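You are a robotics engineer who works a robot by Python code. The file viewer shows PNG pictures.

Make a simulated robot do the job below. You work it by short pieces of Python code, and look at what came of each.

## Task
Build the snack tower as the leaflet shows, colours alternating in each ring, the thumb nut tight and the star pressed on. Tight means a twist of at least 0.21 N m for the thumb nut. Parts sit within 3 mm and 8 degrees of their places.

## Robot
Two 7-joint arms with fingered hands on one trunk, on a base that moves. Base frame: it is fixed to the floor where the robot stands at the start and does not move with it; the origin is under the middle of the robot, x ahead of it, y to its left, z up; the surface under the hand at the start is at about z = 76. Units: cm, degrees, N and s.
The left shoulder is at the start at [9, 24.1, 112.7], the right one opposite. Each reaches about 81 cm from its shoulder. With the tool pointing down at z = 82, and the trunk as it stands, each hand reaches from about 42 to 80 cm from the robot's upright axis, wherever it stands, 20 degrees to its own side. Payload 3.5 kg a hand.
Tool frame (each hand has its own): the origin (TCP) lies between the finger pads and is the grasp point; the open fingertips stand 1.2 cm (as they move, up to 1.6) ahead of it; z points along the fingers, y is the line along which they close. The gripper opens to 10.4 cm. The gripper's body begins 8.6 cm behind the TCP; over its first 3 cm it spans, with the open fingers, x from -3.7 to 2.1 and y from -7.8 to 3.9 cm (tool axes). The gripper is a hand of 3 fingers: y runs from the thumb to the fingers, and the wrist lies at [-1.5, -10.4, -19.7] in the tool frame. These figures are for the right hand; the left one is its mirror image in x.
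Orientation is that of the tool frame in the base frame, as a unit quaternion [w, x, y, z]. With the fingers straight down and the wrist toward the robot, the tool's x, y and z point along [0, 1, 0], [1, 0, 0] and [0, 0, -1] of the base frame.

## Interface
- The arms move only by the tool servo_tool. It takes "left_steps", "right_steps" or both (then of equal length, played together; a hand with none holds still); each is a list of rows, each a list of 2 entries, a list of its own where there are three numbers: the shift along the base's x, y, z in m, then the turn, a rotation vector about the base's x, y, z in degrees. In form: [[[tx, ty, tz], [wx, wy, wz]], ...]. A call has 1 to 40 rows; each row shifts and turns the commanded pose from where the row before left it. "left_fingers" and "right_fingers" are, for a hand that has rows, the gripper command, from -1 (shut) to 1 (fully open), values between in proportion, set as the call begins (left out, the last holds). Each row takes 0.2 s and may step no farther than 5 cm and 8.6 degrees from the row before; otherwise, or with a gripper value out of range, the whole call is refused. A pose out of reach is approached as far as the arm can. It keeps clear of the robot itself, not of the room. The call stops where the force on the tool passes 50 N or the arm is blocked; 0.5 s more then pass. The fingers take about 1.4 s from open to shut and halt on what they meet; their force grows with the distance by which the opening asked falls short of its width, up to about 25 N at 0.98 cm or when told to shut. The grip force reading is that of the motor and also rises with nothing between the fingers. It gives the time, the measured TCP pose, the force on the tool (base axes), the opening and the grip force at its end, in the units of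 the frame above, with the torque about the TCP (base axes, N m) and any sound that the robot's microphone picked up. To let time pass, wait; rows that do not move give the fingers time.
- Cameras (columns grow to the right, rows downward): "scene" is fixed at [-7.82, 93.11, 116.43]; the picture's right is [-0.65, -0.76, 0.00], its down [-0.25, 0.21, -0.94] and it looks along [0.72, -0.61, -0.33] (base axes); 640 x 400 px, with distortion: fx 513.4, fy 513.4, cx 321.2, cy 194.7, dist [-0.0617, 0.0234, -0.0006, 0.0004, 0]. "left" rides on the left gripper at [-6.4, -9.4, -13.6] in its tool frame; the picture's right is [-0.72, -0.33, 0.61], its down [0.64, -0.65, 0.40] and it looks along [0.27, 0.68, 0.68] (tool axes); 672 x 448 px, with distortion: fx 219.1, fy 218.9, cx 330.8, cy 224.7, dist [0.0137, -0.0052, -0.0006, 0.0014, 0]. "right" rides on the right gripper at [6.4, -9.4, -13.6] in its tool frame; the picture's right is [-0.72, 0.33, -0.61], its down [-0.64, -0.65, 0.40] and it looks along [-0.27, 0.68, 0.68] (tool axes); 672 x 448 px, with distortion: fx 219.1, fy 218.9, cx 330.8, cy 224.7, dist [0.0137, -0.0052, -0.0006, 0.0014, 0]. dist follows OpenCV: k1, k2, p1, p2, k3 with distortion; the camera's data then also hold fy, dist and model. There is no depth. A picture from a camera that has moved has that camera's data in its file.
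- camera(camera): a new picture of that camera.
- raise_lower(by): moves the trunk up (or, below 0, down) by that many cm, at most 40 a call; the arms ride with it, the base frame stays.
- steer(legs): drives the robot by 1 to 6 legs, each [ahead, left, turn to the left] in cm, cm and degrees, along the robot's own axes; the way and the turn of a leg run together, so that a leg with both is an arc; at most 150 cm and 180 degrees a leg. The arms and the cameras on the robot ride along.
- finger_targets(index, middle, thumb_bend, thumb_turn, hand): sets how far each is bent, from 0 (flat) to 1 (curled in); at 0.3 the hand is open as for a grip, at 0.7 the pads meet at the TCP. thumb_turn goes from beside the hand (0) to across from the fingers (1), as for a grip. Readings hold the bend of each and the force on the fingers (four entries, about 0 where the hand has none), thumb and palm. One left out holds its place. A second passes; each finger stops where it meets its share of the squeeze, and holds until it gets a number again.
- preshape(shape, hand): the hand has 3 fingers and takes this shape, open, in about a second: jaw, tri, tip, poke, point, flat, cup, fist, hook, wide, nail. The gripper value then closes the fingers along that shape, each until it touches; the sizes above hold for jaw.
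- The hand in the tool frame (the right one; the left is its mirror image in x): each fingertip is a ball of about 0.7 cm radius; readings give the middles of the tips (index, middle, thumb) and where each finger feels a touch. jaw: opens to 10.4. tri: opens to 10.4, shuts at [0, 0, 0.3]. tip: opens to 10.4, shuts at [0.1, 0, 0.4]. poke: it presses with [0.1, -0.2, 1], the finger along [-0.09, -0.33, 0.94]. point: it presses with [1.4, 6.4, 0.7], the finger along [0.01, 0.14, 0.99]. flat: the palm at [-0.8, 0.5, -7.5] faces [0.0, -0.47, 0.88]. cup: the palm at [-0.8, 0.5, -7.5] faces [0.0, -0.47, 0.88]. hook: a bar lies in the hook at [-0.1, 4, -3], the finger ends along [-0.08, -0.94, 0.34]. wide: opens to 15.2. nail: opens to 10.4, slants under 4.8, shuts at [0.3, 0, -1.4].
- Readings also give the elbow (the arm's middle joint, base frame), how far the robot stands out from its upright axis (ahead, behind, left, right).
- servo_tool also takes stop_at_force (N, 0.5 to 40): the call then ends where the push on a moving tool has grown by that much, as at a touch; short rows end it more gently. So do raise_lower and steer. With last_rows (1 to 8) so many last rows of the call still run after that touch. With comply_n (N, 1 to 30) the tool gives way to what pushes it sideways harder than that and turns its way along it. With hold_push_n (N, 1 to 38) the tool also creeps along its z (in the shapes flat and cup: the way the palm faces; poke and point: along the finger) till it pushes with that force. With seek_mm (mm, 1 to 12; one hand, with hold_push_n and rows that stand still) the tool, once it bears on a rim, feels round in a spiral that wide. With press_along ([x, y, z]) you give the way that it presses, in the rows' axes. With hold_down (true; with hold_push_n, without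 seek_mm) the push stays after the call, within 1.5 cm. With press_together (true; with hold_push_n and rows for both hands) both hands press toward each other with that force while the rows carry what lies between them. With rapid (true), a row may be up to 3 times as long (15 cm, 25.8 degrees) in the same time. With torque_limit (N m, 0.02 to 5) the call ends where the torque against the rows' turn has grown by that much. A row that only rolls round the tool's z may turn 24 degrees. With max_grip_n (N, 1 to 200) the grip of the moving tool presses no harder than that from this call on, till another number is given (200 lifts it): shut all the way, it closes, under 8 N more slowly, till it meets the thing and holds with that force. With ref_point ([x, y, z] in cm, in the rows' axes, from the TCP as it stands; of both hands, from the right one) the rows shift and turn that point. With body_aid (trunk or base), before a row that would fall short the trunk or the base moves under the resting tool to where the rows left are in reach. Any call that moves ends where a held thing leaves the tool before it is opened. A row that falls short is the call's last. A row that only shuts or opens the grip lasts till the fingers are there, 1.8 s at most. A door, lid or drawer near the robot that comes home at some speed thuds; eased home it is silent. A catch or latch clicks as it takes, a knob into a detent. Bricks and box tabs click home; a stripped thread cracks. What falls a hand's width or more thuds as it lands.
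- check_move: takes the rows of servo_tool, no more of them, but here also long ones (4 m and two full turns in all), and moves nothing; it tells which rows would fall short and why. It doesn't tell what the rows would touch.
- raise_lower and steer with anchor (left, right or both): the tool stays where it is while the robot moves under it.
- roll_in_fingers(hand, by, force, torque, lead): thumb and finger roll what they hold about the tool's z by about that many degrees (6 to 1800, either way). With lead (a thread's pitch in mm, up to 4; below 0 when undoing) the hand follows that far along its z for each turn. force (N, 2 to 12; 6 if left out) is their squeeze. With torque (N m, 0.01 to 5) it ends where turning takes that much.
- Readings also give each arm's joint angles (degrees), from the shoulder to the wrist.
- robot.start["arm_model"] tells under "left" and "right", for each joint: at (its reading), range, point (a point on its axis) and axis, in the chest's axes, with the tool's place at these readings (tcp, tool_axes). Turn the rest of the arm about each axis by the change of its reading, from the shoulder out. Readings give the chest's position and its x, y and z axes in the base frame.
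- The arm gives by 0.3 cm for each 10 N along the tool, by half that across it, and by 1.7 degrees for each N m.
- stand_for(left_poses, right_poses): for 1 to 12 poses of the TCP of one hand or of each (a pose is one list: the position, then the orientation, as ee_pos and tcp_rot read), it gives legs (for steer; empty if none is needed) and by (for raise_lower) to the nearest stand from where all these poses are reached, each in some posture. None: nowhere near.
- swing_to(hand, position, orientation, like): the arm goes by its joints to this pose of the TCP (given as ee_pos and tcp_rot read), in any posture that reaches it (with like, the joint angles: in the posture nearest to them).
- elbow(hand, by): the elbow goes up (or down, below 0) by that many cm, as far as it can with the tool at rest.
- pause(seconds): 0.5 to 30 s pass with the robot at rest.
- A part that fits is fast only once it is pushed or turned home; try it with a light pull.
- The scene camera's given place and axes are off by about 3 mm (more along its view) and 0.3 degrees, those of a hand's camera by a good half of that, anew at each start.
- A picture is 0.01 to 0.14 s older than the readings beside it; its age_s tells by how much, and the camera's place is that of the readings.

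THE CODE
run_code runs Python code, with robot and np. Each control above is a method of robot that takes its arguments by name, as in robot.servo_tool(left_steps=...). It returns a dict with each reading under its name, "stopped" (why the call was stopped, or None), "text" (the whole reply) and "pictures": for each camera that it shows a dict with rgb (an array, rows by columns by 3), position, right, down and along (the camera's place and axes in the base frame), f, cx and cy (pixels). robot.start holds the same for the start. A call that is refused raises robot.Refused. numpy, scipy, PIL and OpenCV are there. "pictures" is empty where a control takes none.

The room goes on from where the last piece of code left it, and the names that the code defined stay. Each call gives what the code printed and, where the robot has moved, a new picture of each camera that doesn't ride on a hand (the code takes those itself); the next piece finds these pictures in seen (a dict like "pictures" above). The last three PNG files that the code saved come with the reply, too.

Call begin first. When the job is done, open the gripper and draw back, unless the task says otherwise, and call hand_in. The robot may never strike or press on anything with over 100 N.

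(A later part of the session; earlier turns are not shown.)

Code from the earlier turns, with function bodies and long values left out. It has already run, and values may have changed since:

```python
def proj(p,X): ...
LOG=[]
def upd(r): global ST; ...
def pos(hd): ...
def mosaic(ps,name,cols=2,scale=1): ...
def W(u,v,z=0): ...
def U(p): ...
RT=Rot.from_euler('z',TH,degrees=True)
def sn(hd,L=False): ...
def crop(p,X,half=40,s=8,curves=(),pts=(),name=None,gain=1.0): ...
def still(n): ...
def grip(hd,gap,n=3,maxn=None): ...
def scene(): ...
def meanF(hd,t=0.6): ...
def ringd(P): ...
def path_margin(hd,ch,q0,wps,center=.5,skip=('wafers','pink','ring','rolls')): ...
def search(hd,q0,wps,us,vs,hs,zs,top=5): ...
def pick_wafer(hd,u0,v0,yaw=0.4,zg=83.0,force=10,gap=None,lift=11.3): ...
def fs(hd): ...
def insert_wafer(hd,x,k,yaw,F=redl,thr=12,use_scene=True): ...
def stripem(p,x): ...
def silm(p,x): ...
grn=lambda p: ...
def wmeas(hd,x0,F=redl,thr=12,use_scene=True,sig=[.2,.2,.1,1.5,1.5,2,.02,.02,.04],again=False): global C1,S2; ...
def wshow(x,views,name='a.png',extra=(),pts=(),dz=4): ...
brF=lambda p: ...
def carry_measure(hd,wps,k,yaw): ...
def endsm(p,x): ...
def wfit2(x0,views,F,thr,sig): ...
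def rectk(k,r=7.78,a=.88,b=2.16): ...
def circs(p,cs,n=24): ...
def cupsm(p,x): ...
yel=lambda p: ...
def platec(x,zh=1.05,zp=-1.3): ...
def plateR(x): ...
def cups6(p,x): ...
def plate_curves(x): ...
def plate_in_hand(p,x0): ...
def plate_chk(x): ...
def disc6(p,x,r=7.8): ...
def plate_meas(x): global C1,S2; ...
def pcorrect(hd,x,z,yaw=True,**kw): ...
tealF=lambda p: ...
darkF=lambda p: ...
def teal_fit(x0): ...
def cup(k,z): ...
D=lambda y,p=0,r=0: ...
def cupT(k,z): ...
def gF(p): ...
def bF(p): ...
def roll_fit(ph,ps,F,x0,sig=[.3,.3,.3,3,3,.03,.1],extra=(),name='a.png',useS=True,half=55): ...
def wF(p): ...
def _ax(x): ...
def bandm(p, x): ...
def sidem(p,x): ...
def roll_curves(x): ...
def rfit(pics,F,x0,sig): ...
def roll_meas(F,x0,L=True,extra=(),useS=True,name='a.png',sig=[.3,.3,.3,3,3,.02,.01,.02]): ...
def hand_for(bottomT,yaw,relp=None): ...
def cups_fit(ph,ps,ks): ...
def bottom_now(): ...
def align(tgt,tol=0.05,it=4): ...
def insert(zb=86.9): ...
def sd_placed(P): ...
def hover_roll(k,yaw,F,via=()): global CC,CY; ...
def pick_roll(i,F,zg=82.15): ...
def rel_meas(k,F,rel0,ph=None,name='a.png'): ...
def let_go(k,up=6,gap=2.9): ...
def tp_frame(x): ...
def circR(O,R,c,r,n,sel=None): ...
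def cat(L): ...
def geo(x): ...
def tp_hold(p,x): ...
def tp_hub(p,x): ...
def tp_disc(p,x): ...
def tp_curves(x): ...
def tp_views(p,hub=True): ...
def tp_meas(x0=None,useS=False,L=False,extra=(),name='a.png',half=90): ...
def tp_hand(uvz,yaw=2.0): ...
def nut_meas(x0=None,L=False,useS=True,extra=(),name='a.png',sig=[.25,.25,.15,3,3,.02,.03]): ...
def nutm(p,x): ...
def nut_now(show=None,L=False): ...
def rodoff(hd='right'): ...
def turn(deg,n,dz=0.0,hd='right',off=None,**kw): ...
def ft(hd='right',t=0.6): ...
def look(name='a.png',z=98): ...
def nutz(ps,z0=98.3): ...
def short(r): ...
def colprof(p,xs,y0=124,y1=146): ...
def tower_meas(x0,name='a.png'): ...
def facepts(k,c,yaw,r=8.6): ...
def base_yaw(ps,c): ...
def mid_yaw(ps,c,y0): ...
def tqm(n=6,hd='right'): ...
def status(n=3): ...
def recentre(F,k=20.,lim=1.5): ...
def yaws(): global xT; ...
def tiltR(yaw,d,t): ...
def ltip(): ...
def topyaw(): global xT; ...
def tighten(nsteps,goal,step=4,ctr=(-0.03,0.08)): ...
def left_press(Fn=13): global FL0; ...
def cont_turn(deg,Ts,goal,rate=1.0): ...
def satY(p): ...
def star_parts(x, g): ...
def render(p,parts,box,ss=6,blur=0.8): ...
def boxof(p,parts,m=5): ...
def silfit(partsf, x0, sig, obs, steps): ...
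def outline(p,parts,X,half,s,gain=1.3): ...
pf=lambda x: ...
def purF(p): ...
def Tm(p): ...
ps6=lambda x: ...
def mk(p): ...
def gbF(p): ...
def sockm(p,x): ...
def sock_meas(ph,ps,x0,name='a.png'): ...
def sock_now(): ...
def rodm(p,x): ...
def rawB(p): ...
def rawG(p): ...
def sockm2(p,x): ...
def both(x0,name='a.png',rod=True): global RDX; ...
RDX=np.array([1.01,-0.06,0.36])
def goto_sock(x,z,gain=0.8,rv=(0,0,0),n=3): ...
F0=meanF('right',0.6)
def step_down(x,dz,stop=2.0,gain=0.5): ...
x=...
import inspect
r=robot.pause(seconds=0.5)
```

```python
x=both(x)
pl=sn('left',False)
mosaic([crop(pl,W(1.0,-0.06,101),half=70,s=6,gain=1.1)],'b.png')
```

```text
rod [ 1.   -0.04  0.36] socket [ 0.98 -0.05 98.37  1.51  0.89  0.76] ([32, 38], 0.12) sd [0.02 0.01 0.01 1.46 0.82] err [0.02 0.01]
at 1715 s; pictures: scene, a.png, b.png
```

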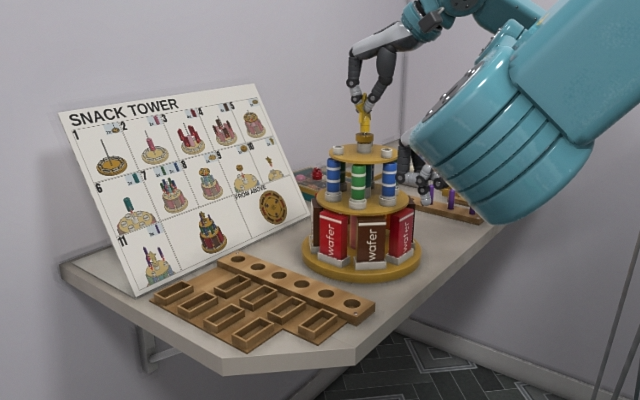

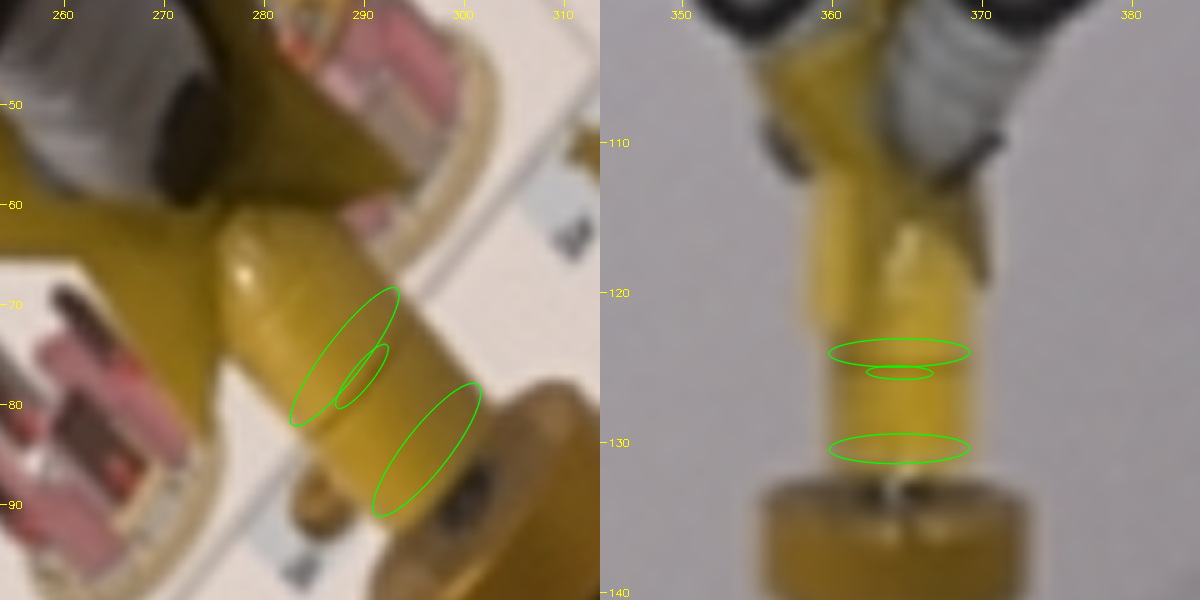

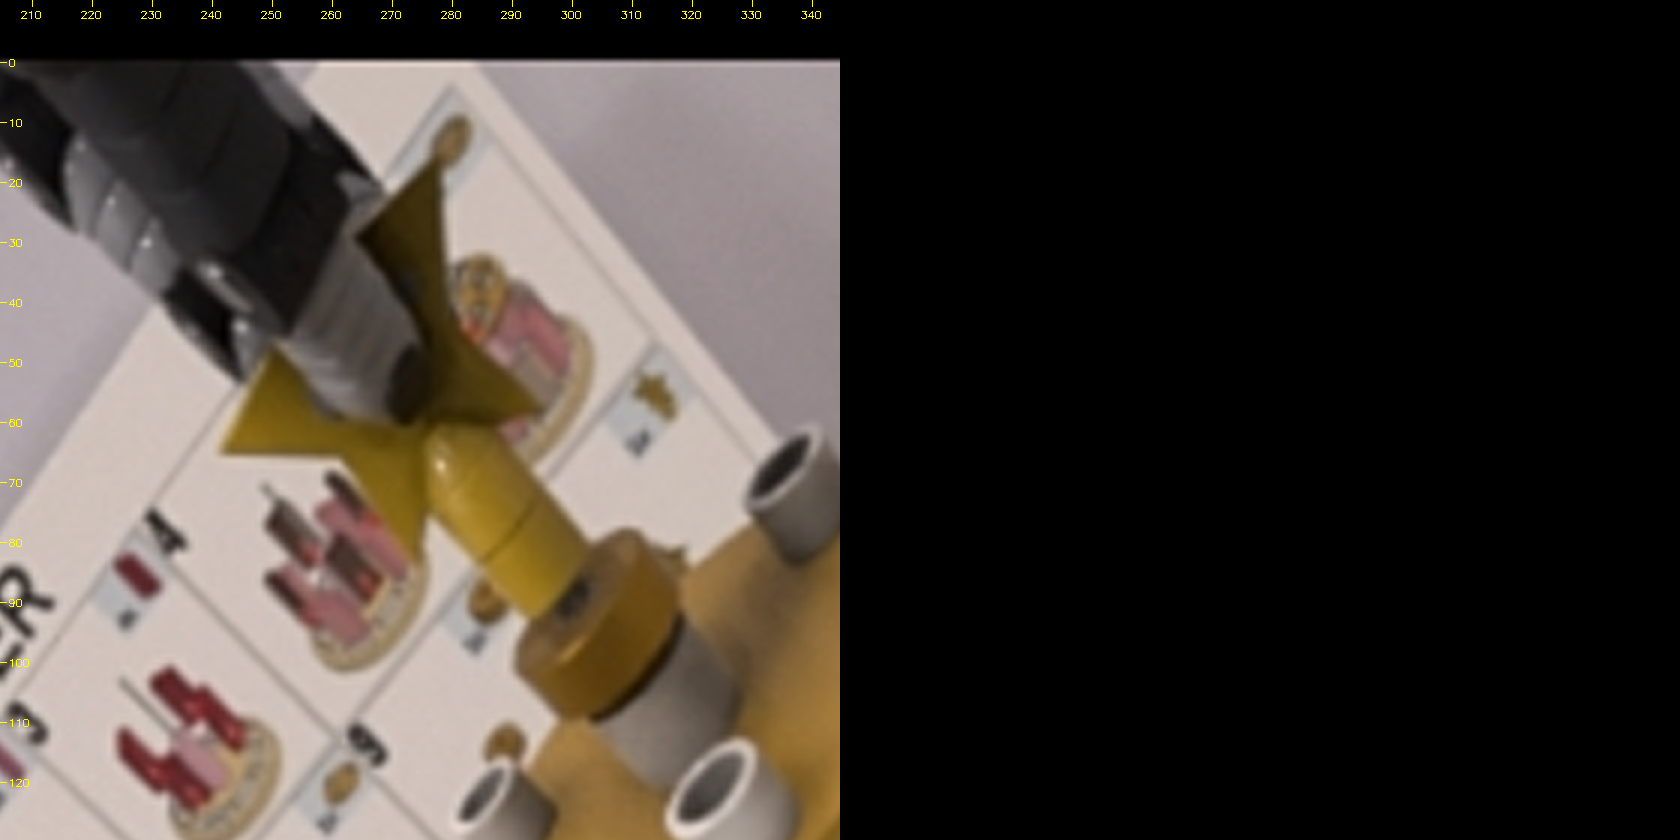

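```python
from scipy.optimize import least_squares
ps=scene(); pr=sn('right',False)
def starpts(q,c=(1.0,-0.05)):
    yaw,R_,zc=q[:3]; e=np.array([-np.sin(np.radians(yaw)),np.cos(np.radians(yaw))])
    out=[]
    for k in range(10):
        a=np.radians(90+36*k); rr=R_ if k%2==0 else R_*q[3]
        s=-rr*np.cos(a); out.append(W(c[0]+e[0]*s,c[1]+e[1]*s,zc+rr*np.sin(a)))
    return np.array(out)
obs=np.array([[241.5,65],[273,86.5],[295,58],[277,16]])
def res(q):
    P=starpts([*q[:3],.45],c=(q[3],q[4]))[[2,4,6,8]]
    return np.r_[(np.array([proj(pl,p) for p in P])-obs).ravel(),(q[3]-1)/.05,(q[4]+.05)/.05]
s=least_squares(res,[0,2.4,102,1,-.05]); print(np.round(s.x,2),np.round(s.fun,1))
cur=[]
P=starpts([*s.x[:3],.47]); P=np.r_[P,P[:1]]
c=np.concatenate([np.linspace(P[i],P[i+1],8) for i in range(10)])
mosaic([crop(pl,W(1,0,101.5),half=50,s=6,gain=1.1,curves=[c]),crop(ps,W(1,0,101.5),half=25,s=12,curves=[c]),crop(pr,W(1,0,101.5),half=60,s=5,gain=1.2,curves=[c])],'a.png')
```

```text
[  2.14   2.54 101.89   1.    -0.01] [-0.2  1.1  1.  -1.6  0.1 -0.2  0.3 -0.4  0.   0.9]
at 1715 s; pictures: scene, a.png
```

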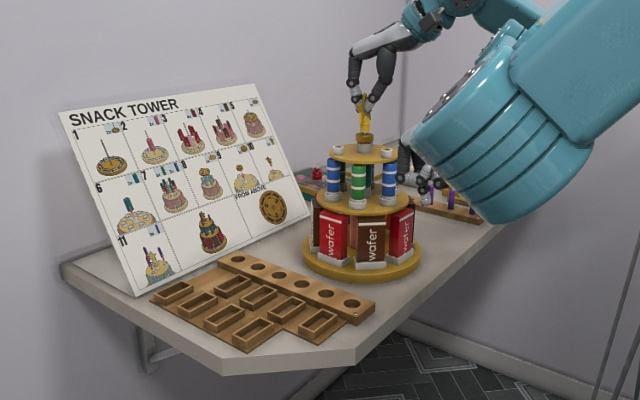

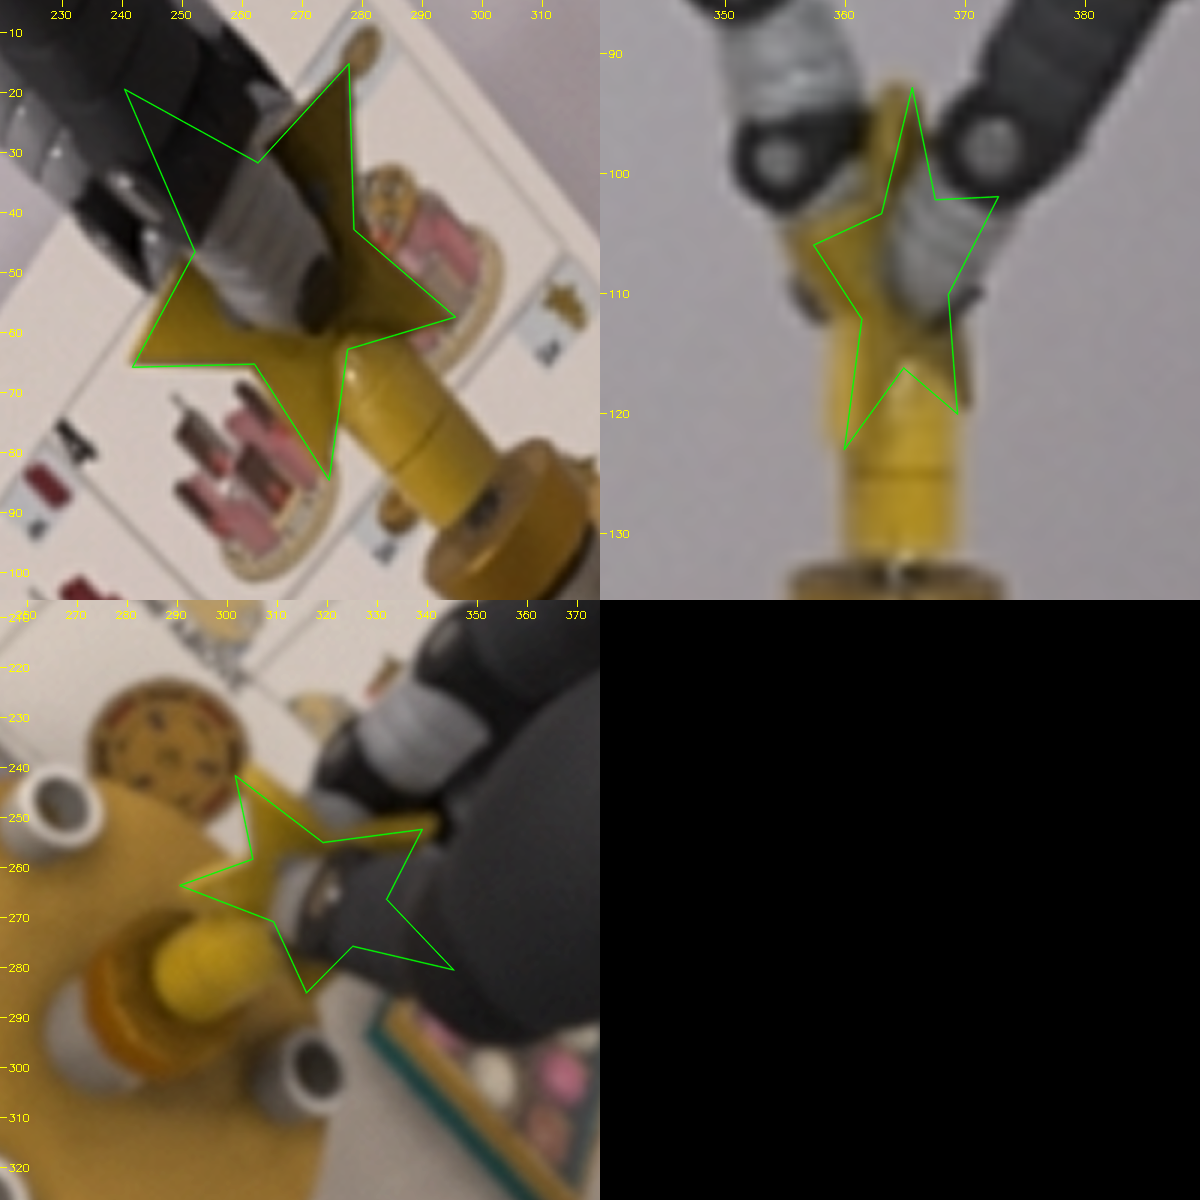

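```python
off=W(1.0,-0.05,100)-pos('right')
r=upd(robot.servo_tool(right_steps=[[[0,0,0],[0,0,-1.5]]]*3+still(2),ref_point=[float(a) for a in off],stop_at_force=3.0)); print(r['stopped']); ft()
x=both(x,rod=False)
r=grip('right',None,n=4,maxn=20); ft()
x=both(x,rod=False)
```

```text
None
yaw 1.0 T [  0.85  -0.1  102.34] F [ 0.4 -0.5  0.2] tq [0.03, -0.01, 0.0] ff [7.4, 4.3, 0.0, 0.0, 11.5, 0.0] gap 0.0
rod [ 1.   -0.04  0.36] socket [ 1.01 -0.   98.36  0.37  0.54  0.75] ([32, 38], 0.16) sd [0.02 0.01 0.01 1.47 0.86] err [-0.01 -0.04]
yaw 0.9 T [  0.85  -0.09 102.33] F [ 0.4 -0.1 -0.4] tq [0.01, 0.01, 0.02] ff [10.2, 6.4, 0.0, 0.0, 16.2, 0.0] gap 0.0
rod [ 1.   -0.04  0.36] socket [ 0.97 -0.06 98.4   1.8  -0.52  0.76] ([33, 38], 0.16) sd [0.02 0.02 0.01 1.46 0.9 ] err [0.03 0.02]
at 1719 s; pictures: scene, a.png
```

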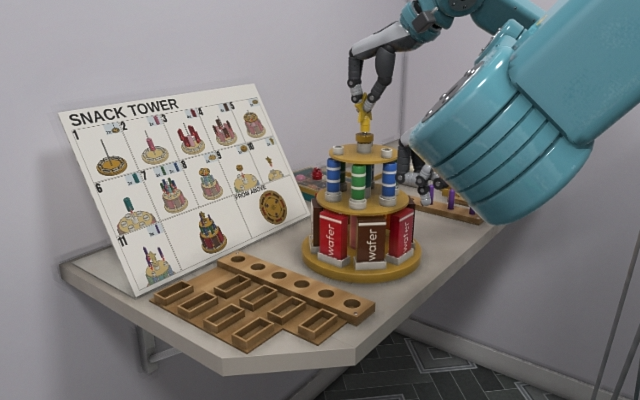

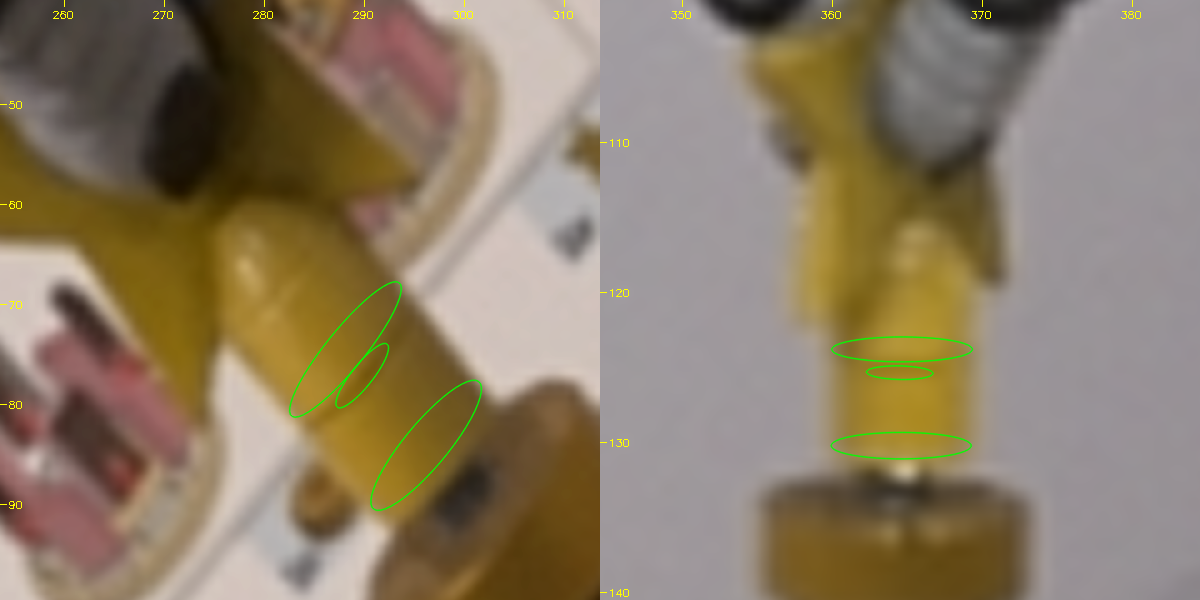

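```python
for i in range(6):
    x,F=step_down(x,0.12,stop=6.0,gain=0.3)
    if F[2]>9 or np.hypot(F[0],F[1])>3: break
print(r['text'][:200])
```

```text
rod [ 1.   -0.04  0.36] socket [ 1.01 -0.04 98.4   1.52 -0.2   0.76] ([34, 38], 0.13) sd [0.02 0.02 0.01 1.4  0.91] err [-0.01 -0.  ]
      False F [-0.1  1.5  2.6] tcp z 102.36 [9.7, 7.9, 0.0, 0.0, 18.4] 
rod [ 1.   -0.04  0.36] socket [ 1.03 -0.04 98.4   1.29 -0.1   0.76] ([37, 38], 0.17) sd [0.02 0.02 0.01 1.43 0.9 ] err [-0.02  0.  ]
      False F [-0.6  1.6  5.4] tcp z 102.30 [9.1, 8.7, 0.0, 0.0, 19.2] 
rod [ 1.   -0.04  0.36] socket [ 1.   -0.01 98.37  1.64 -0.03  0.76] ([33, 38], 0.18) sd [0.03 0.02 0.01 1.48 0.9 ] err [ 0.   -0.03]
      False F [-1.3  0.2  7.4] tcp z 102.29 [9.3, 8.7, 0.0, 0.1, 19.7] 
rod [ 1.   -0.04  0.36] socket [ 0.99 -0.01 98.36  2.12 -0.32  0.76] ([35, 38], 0.2) sd [0.03 0.02 0.01 1.5  0.88] err [ 0.01 -0.03]
      False F [-1.8  1.   8.4] tcp z 102.25 [9.4, 8.6, 0.0, 0.0, 20.2] 
rod [ 1.   -0.04  0.36] socket [ 1.   -0.01 98.36  1.91 -0.25  0.76] ([32, 38], 0.16) sd [0.02 0.01 0.01 1.47 0.86] err [ 0.   -0.03]
      False F [-2.7  1.4 10.4] tcp z 102.24 [9.3, 8.6, 0.0, 0.0, 21.1] 
time_s: 1718.3
left_ee_pos: [34.1, 38.23, 91.83]
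left_tcp_rot: [-0.002, 0.626, 0.78, -0.002]
left_force: [-0.9, 0.9, -0.2]
left_mean force: [-0.03, -0.24, 0.0]
left_ft_torque: [0.01, -0.03, 0.0]
left_
at 1728 s; pictures: scene, a.png
```

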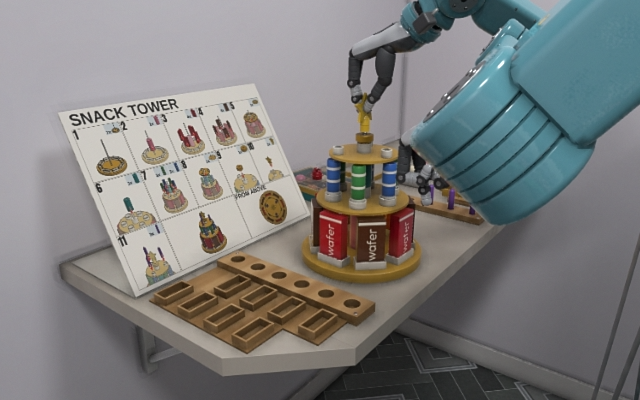

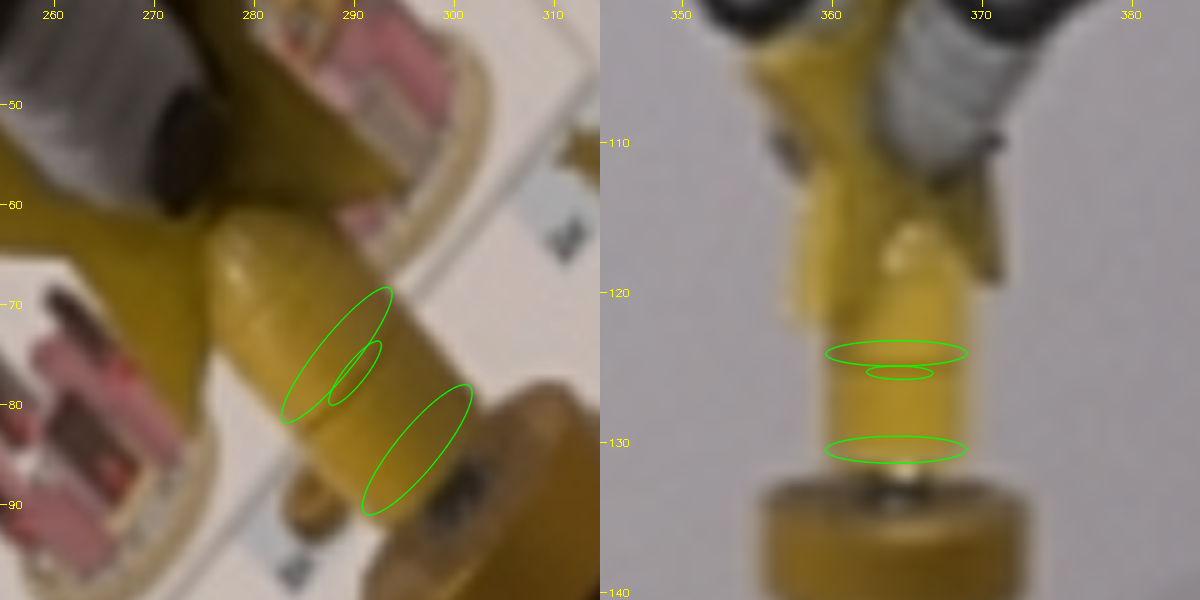

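```python
def press_step(dz,F,k=0.025,stop=8):
    e=np.r_[np.clip(F[:2]*k,-.08,.08),-dz]
    r=upd(robot.servo_tool(right_steps=[[list(map(float,e/2/100)),[0,0,0]]]*2,stop_at_force=stop))
    h=[l for l in r['text'].split('\n') if 'hear' in l or 'sound' in l or 'click' in l]
    F=meanF('right',0.5)-F0
    print(bool(r['stopped']),'F',np.round(F,1),'T',np.round(U(pos('right')),2),ST['right_finger forces'][:5],h,ST['right_touch'])
    return F
F=press_step(0.0,F)
for i in range(5):
    F=press_step(0.1,F)
    if F[2]>15 or np.hypot(F[0],F[1])>4: break
x=both(x,rod=False)
```

```text
False F [-2.2  0.6 10.4] T [  0.85   0.2  102.23] [9.6, 8.8, 0.0, 0.0, 20.7] [] [[0.46, 0.52, 0.32], [-0.82, 0.3, 0.84], [-0.13, -0.06, 0.21]]
False F [-1.5  0.  10.4] T [  0.85   0.2  102.23] [9.5, 8.7, 0.0, 0.0, 20.6] [] [[0.41, 0.5, 0.27], [-0.74, 0.17, 0.71], [-0.12, -0.11, 0.1]]
False F [-0.7  0.6 11.9] T [  0.79   0.25 102.21] [11.2, 9.4, 0.0, 0.0, 21.5] [] [[0.54, 0.48, 0.3], [-1.6, -0.03, 0.54], [-0.12, -0.13, 0.18]]
False F [-0.4  1.1 13.4] T [  0.79   0.25 102.2 ] [11.2, 9.3, 0.1, 0.1, 21.1] [] [[0.58, 0.47, 0.22], [-1.57, -0.03, 0.51], [-0.14, -0.08, 0.25]]
False F [ 0.2 -0.2 15. ] T [  0.79   0.09 102.21] [11.5, 9.7, 0.0, 0.0, 21.0] [] [[0.61, 0.47, 0.32], [-1.53, 0.11, 0.52], [-0.17, -0.1, 0.28]]
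rod [ 1.   -0.04  0.36] socket [ 1.   -0.02 98.36  0.85  0.37  0.76] ([32, 38], 0.18) sd [0.03 0.02 0.02 1.52 0.9 ] err [ 0.   -0.02]
at 1734 s; pictures: scene, a.png
```

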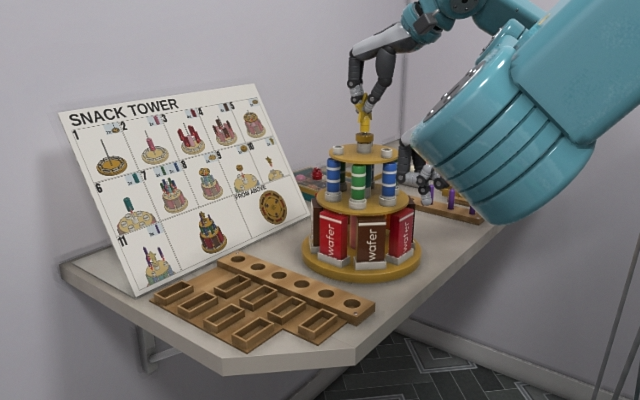

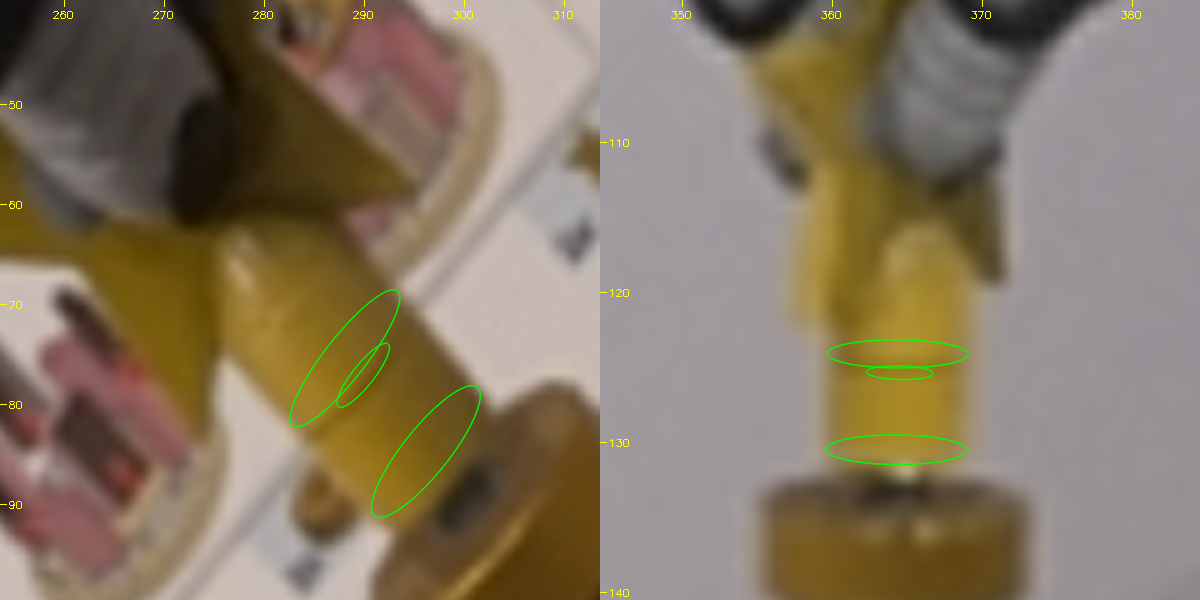

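```python
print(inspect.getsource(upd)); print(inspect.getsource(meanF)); print([k for k in ST.keys()]); print(LOG[-5:] if isinstance(LOG,list) else LOG)
for i in range(12):
    F=press_step(-0.12,F,stop=8)
    if F[2]<-2.0 or U(pos('right'))[2]>102.6: break
x=both(x,rod=False)
```

```text
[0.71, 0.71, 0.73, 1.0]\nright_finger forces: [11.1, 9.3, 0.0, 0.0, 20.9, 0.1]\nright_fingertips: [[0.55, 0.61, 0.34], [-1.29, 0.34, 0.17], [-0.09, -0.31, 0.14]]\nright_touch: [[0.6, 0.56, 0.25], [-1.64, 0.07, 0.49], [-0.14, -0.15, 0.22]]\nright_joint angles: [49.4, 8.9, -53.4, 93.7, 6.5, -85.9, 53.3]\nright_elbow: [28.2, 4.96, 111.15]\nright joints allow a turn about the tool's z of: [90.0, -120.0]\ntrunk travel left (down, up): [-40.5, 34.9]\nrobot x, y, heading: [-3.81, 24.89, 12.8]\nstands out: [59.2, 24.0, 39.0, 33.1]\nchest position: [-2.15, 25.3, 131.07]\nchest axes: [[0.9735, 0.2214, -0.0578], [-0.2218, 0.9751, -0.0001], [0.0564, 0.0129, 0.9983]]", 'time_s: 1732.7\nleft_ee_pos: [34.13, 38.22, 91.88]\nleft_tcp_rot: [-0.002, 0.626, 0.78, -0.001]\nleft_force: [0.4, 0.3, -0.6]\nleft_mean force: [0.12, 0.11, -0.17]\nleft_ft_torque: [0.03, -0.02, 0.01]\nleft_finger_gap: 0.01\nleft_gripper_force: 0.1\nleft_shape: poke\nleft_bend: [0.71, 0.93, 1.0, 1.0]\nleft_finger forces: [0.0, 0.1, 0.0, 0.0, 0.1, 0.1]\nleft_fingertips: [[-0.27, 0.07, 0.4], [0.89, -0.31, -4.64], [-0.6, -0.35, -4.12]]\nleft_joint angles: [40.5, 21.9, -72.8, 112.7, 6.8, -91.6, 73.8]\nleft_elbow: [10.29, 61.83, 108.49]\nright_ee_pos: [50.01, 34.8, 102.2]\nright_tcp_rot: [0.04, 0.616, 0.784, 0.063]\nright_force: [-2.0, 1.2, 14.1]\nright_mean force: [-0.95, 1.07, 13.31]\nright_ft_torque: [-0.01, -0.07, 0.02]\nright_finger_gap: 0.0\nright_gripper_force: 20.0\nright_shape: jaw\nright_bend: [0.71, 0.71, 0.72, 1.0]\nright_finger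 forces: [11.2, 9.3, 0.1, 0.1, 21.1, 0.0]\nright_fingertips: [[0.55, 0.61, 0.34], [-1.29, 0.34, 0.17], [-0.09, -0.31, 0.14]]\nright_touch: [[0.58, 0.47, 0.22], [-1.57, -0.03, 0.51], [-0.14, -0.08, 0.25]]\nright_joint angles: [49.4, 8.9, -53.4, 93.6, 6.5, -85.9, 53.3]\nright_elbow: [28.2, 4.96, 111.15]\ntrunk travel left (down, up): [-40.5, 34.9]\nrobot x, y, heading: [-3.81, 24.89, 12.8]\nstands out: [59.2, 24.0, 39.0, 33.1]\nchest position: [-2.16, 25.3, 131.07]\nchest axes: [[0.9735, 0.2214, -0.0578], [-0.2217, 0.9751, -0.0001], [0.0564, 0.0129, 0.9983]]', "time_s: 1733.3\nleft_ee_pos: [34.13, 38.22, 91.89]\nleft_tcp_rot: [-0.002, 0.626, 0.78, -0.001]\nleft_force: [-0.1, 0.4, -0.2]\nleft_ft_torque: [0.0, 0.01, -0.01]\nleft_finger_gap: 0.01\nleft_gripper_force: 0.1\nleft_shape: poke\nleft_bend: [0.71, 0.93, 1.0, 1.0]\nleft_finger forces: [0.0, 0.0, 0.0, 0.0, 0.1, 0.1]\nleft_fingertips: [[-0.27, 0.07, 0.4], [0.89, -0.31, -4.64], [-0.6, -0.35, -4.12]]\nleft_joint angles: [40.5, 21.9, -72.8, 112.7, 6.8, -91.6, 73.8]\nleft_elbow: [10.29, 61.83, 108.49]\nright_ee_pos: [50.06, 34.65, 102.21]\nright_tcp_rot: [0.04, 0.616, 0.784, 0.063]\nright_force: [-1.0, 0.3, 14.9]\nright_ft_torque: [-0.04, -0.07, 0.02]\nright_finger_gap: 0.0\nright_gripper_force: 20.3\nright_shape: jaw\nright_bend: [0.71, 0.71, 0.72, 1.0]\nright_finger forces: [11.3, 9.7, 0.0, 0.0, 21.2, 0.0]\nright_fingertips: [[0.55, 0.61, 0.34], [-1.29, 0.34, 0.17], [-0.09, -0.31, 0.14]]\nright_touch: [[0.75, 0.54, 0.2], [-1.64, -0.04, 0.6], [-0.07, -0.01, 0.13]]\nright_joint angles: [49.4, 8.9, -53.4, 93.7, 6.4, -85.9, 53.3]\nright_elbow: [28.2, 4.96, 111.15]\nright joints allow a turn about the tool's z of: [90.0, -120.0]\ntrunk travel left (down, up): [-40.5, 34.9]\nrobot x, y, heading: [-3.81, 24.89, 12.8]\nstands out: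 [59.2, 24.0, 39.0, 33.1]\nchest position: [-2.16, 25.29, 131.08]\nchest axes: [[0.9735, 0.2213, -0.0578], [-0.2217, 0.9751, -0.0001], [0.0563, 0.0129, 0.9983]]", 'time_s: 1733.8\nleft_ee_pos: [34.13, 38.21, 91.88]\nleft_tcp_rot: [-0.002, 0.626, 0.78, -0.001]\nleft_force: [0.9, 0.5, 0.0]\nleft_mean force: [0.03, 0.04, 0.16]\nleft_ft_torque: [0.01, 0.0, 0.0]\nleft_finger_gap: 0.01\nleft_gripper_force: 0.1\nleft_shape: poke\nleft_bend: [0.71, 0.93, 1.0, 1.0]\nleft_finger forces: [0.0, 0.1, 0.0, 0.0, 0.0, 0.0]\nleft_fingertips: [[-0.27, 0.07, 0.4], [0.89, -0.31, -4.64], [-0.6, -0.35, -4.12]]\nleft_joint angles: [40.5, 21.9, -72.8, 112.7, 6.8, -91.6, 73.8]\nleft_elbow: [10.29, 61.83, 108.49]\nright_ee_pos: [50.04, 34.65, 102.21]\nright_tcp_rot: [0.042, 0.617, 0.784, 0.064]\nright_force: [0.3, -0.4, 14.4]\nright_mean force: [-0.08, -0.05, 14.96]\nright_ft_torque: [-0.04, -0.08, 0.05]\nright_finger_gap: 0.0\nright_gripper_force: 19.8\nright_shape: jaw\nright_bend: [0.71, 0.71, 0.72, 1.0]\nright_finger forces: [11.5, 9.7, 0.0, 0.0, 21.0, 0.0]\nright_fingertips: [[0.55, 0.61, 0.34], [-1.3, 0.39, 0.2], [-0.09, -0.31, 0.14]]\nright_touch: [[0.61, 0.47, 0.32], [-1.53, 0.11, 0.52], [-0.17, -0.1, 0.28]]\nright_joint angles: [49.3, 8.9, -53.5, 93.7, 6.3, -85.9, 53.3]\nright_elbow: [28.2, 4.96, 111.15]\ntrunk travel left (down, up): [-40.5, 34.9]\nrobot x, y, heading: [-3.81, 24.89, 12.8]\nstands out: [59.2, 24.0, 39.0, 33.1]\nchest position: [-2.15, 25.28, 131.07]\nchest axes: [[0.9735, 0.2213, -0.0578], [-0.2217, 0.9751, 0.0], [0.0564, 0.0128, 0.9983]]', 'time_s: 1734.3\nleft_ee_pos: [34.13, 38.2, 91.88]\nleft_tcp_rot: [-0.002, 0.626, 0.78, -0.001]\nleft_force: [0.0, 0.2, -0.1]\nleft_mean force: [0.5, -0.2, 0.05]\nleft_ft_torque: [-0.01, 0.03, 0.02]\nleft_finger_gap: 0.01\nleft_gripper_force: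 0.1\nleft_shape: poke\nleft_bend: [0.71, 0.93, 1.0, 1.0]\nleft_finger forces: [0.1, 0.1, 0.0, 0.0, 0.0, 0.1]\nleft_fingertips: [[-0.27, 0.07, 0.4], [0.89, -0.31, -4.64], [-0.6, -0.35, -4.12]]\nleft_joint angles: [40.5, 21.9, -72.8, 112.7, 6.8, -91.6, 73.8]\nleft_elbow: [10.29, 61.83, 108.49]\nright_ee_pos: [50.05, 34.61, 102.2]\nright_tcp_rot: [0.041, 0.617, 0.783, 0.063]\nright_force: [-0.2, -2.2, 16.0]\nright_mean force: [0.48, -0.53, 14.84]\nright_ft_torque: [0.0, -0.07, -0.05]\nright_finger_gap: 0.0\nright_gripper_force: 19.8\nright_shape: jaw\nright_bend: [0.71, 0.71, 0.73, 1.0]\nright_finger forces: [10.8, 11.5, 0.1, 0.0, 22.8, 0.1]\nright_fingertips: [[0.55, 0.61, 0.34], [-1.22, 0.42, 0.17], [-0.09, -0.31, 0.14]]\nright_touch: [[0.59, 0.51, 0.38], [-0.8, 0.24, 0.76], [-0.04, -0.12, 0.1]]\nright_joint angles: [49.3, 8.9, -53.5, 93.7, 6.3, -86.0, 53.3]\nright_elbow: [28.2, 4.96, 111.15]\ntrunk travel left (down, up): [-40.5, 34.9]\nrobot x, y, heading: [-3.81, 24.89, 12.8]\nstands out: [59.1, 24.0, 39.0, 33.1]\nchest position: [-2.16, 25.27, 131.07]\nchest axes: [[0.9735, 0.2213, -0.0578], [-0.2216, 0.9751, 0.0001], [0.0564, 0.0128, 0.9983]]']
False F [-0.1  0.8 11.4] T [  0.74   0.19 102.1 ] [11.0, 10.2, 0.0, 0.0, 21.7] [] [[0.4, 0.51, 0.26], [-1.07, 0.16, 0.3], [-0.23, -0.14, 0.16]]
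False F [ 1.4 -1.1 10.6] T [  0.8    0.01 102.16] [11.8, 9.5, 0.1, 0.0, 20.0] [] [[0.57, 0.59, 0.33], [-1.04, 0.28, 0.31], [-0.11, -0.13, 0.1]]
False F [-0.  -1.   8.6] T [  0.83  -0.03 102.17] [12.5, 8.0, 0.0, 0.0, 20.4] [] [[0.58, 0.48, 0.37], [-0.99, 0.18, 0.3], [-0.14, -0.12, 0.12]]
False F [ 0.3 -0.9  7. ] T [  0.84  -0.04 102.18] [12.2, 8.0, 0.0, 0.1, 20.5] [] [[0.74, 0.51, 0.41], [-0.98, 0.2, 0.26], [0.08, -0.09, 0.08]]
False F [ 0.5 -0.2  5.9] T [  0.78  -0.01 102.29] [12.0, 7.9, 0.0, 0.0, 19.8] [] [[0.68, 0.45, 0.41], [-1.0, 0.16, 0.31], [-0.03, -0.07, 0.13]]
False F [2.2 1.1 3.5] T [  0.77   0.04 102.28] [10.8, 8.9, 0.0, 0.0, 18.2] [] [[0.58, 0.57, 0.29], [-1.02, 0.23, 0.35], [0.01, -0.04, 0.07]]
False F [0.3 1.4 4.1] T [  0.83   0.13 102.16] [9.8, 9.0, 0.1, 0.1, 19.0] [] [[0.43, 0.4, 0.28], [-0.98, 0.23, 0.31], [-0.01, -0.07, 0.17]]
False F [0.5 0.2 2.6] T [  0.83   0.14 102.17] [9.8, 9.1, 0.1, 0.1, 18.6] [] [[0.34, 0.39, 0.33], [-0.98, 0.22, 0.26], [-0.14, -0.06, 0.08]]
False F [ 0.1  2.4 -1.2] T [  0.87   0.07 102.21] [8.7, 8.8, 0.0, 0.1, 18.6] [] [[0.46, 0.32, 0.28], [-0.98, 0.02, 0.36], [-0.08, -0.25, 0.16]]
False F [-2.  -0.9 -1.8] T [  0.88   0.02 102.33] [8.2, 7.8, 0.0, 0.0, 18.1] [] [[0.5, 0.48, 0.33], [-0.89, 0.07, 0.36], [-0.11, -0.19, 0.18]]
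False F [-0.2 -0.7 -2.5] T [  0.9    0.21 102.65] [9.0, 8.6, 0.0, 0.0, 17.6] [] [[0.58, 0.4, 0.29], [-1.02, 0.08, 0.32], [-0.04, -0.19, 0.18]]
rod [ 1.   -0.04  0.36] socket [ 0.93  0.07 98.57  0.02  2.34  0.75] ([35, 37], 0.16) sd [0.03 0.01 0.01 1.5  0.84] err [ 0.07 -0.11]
at 1748 s; pictures: scene, a.png
```

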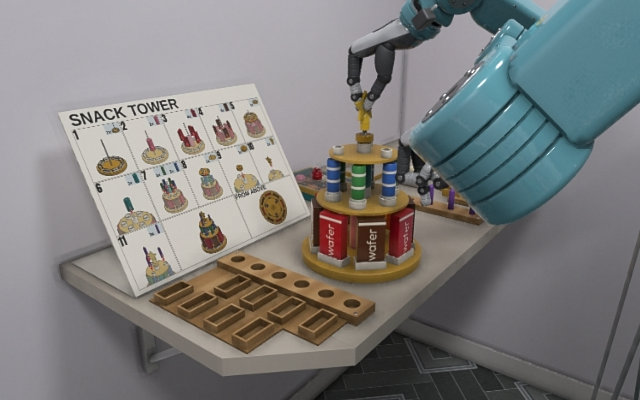

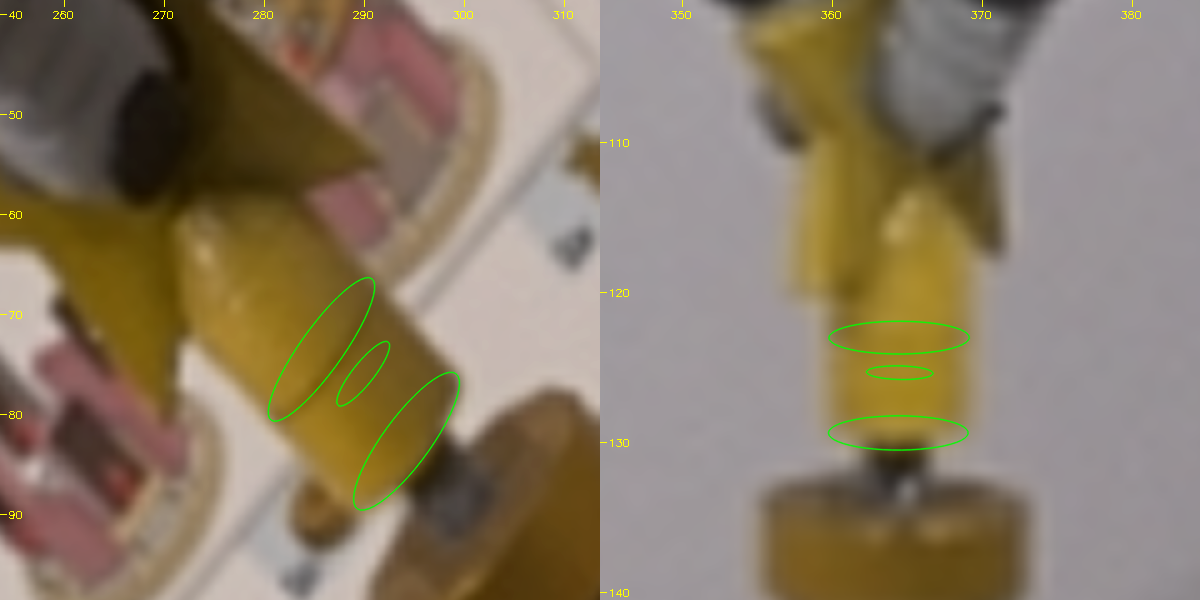

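```python
import re
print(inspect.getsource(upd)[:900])
def gl(t,k):
    m=re.search(r'^'+re.escape(k)+r': (.*)$',t,re.M); return m.group(1) if m else None
keys=set()
for t in LOG:
    for l in t.split('\n'):
        k=l.split(':')[0]
        if k not in keys: keys.add(k)
print([k for k in keys if not k.startswith(('left_','right_'))])
for t in LOG:
    if gl(t,'heard'): print(gl(t,'time_s'),gl(t,'heard'))
for t in LOG[-130:]:
    if gl(t,'right_mean force'): print(gl(t,'time_s'),np.round(U(eval(gl(t,'right_ee_pos'))),2),gl(t,'right_mean force'),gl(t,'right_ft_torque'))
```

```text
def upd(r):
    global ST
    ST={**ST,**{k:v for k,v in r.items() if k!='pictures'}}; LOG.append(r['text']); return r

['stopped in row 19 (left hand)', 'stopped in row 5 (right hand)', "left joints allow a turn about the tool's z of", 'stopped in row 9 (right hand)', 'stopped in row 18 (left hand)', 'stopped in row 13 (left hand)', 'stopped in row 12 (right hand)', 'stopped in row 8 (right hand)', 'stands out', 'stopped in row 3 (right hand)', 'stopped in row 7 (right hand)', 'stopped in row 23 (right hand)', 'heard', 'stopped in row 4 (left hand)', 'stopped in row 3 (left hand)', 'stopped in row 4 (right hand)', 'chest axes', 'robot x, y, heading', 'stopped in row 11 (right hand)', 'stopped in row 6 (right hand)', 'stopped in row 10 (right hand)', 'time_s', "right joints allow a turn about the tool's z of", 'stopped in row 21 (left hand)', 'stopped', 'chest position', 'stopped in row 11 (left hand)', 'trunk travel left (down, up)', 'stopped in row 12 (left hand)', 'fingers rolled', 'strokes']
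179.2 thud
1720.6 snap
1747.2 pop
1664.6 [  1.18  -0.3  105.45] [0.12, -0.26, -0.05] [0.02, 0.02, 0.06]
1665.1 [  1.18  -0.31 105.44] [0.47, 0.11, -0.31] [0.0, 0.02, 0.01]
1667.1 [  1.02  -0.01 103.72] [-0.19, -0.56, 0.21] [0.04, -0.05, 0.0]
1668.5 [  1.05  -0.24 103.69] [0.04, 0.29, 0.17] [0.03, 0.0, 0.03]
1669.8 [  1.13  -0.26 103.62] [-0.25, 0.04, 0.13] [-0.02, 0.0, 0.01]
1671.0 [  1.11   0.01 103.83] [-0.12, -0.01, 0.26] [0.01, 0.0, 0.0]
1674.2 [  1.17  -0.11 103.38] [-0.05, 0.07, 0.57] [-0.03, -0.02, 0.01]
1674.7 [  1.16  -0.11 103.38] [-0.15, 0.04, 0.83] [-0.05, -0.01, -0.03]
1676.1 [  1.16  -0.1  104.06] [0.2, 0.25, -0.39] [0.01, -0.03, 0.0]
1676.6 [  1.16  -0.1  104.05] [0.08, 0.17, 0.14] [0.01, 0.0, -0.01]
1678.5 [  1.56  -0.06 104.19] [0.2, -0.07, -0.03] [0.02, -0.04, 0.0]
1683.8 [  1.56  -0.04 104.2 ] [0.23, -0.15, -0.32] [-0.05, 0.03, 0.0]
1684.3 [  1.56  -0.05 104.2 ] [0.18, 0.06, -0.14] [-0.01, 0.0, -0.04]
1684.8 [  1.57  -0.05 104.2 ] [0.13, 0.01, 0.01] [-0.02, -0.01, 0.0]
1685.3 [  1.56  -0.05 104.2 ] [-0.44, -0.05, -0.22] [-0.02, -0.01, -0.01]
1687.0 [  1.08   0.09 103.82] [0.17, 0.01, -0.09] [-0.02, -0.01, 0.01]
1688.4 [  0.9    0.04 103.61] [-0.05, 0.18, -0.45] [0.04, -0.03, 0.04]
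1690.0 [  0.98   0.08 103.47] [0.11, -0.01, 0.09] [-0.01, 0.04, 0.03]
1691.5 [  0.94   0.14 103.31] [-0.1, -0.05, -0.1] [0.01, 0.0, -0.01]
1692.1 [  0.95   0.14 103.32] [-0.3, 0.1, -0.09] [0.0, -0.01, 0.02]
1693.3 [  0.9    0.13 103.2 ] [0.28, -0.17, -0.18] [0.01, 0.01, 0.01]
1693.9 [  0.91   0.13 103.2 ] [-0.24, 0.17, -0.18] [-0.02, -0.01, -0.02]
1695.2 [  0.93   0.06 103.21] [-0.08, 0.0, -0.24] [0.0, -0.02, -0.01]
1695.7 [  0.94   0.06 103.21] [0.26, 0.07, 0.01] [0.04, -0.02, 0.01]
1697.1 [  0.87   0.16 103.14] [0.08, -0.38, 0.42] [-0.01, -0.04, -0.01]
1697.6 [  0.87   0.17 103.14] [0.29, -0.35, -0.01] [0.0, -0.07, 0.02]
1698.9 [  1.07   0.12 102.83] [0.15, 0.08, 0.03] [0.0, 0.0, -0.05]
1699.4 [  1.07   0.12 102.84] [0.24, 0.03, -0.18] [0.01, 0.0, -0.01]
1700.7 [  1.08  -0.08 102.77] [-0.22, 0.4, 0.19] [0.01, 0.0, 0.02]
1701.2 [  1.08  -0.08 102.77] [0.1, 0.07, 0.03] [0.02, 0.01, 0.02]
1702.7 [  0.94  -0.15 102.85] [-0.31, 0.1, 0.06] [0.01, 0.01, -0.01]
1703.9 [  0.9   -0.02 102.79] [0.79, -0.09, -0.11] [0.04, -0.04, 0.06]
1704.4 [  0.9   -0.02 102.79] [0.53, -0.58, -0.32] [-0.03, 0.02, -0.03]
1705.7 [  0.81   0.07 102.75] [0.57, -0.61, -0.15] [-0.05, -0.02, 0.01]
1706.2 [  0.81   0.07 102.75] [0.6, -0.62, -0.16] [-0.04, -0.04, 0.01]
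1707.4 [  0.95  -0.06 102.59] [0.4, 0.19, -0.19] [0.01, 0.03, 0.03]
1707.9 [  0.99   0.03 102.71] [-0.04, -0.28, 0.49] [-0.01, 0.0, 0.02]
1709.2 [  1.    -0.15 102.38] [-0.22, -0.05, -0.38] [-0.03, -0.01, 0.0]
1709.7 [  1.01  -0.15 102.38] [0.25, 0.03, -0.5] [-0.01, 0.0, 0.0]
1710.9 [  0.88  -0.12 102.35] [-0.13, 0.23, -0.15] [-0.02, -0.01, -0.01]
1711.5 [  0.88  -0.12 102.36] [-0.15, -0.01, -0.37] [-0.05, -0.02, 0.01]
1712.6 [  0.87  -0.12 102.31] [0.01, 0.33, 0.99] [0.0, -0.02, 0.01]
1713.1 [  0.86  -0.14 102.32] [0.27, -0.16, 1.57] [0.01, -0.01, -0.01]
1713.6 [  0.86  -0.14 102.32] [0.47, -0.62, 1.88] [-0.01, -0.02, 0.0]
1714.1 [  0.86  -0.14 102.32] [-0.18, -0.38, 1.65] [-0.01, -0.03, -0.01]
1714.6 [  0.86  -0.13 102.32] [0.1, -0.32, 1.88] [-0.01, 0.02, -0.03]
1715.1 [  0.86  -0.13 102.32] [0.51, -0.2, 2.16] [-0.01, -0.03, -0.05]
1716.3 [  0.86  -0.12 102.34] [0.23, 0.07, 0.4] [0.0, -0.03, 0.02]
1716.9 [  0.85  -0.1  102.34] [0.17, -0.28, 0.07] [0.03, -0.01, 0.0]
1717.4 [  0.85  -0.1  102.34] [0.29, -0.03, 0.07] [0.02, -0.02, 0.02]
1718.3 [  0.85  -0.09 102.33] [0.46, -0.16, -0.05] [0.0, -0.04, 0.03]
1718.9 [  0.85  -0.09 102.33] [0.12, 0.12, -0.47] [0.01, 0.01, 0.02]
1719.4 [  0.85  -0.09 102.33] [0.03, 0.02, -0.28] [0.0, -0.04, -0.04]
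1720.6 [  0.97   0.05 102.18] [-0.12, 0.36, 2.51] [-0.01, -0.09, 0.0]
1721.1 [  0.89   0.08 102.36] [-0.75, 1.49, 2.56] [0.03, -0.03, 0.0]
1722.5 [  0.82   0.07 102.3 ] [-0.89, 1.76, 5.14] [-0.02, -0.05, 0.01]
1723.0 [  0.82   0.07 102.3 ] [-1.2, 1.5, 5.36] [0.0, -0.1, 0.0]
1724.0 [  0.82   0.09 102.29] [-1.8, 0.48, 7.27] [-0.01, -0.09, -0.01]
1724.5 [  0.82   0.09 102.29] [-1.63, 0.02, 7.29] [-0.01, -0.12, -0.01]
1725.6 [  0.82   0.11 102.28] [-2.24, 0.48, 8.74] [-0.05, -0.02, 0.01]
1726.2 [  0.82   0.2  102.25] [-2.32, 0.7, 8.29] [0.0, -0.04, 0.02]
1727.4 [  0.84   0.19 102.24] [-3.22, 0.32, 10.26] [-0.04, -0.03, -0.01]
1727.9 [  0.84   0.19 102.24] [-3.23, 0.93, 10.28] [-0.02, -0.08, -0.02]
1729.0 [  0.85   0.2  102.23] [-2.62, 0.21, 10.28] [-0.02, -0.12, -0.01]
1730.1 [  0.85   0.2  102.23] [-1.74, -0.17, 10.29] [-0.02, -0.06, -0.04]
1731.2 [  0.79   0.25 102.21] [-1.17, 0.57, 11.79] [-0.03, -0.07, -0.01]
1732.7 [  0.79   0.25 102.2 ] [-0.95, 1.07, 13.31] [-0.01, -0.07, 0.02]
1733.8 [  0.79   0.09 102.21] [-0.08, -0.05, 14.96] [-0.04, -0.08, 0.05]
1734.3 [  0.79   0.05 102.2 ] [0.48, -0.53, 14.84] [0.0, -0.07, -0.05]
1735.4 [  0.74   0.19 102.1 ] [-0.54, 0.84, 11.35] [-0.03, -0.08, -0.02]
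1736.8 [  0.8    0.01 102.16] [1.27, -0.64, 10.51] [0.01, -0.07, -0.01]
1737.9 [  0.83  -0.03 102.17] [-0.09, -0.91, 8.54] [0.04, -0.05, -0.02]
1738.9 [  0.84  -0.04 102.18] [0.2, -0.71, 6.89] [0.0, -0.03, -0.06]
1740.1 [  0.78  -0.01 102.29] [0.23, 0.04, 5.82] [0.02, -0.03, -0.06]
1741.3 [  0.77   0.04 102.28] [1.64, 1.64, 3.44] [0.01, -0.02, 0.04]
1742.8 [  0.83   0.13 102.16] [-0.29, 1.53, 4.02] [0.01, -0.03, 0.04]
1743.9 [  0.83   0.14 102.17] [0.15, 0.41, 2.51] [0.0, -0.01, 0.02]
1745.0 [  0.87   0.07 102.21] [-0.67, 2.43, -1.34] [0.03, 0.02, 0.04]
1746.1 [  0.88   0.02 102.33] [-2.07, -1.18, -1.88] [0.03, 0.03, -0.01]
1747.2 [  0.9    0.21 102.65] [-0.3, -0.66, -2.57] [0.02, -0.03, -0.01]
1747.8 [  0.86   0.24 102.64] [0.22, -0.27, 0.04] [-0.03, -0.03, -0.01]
at 1748 s; pictures: none, as the robot has not moved
```

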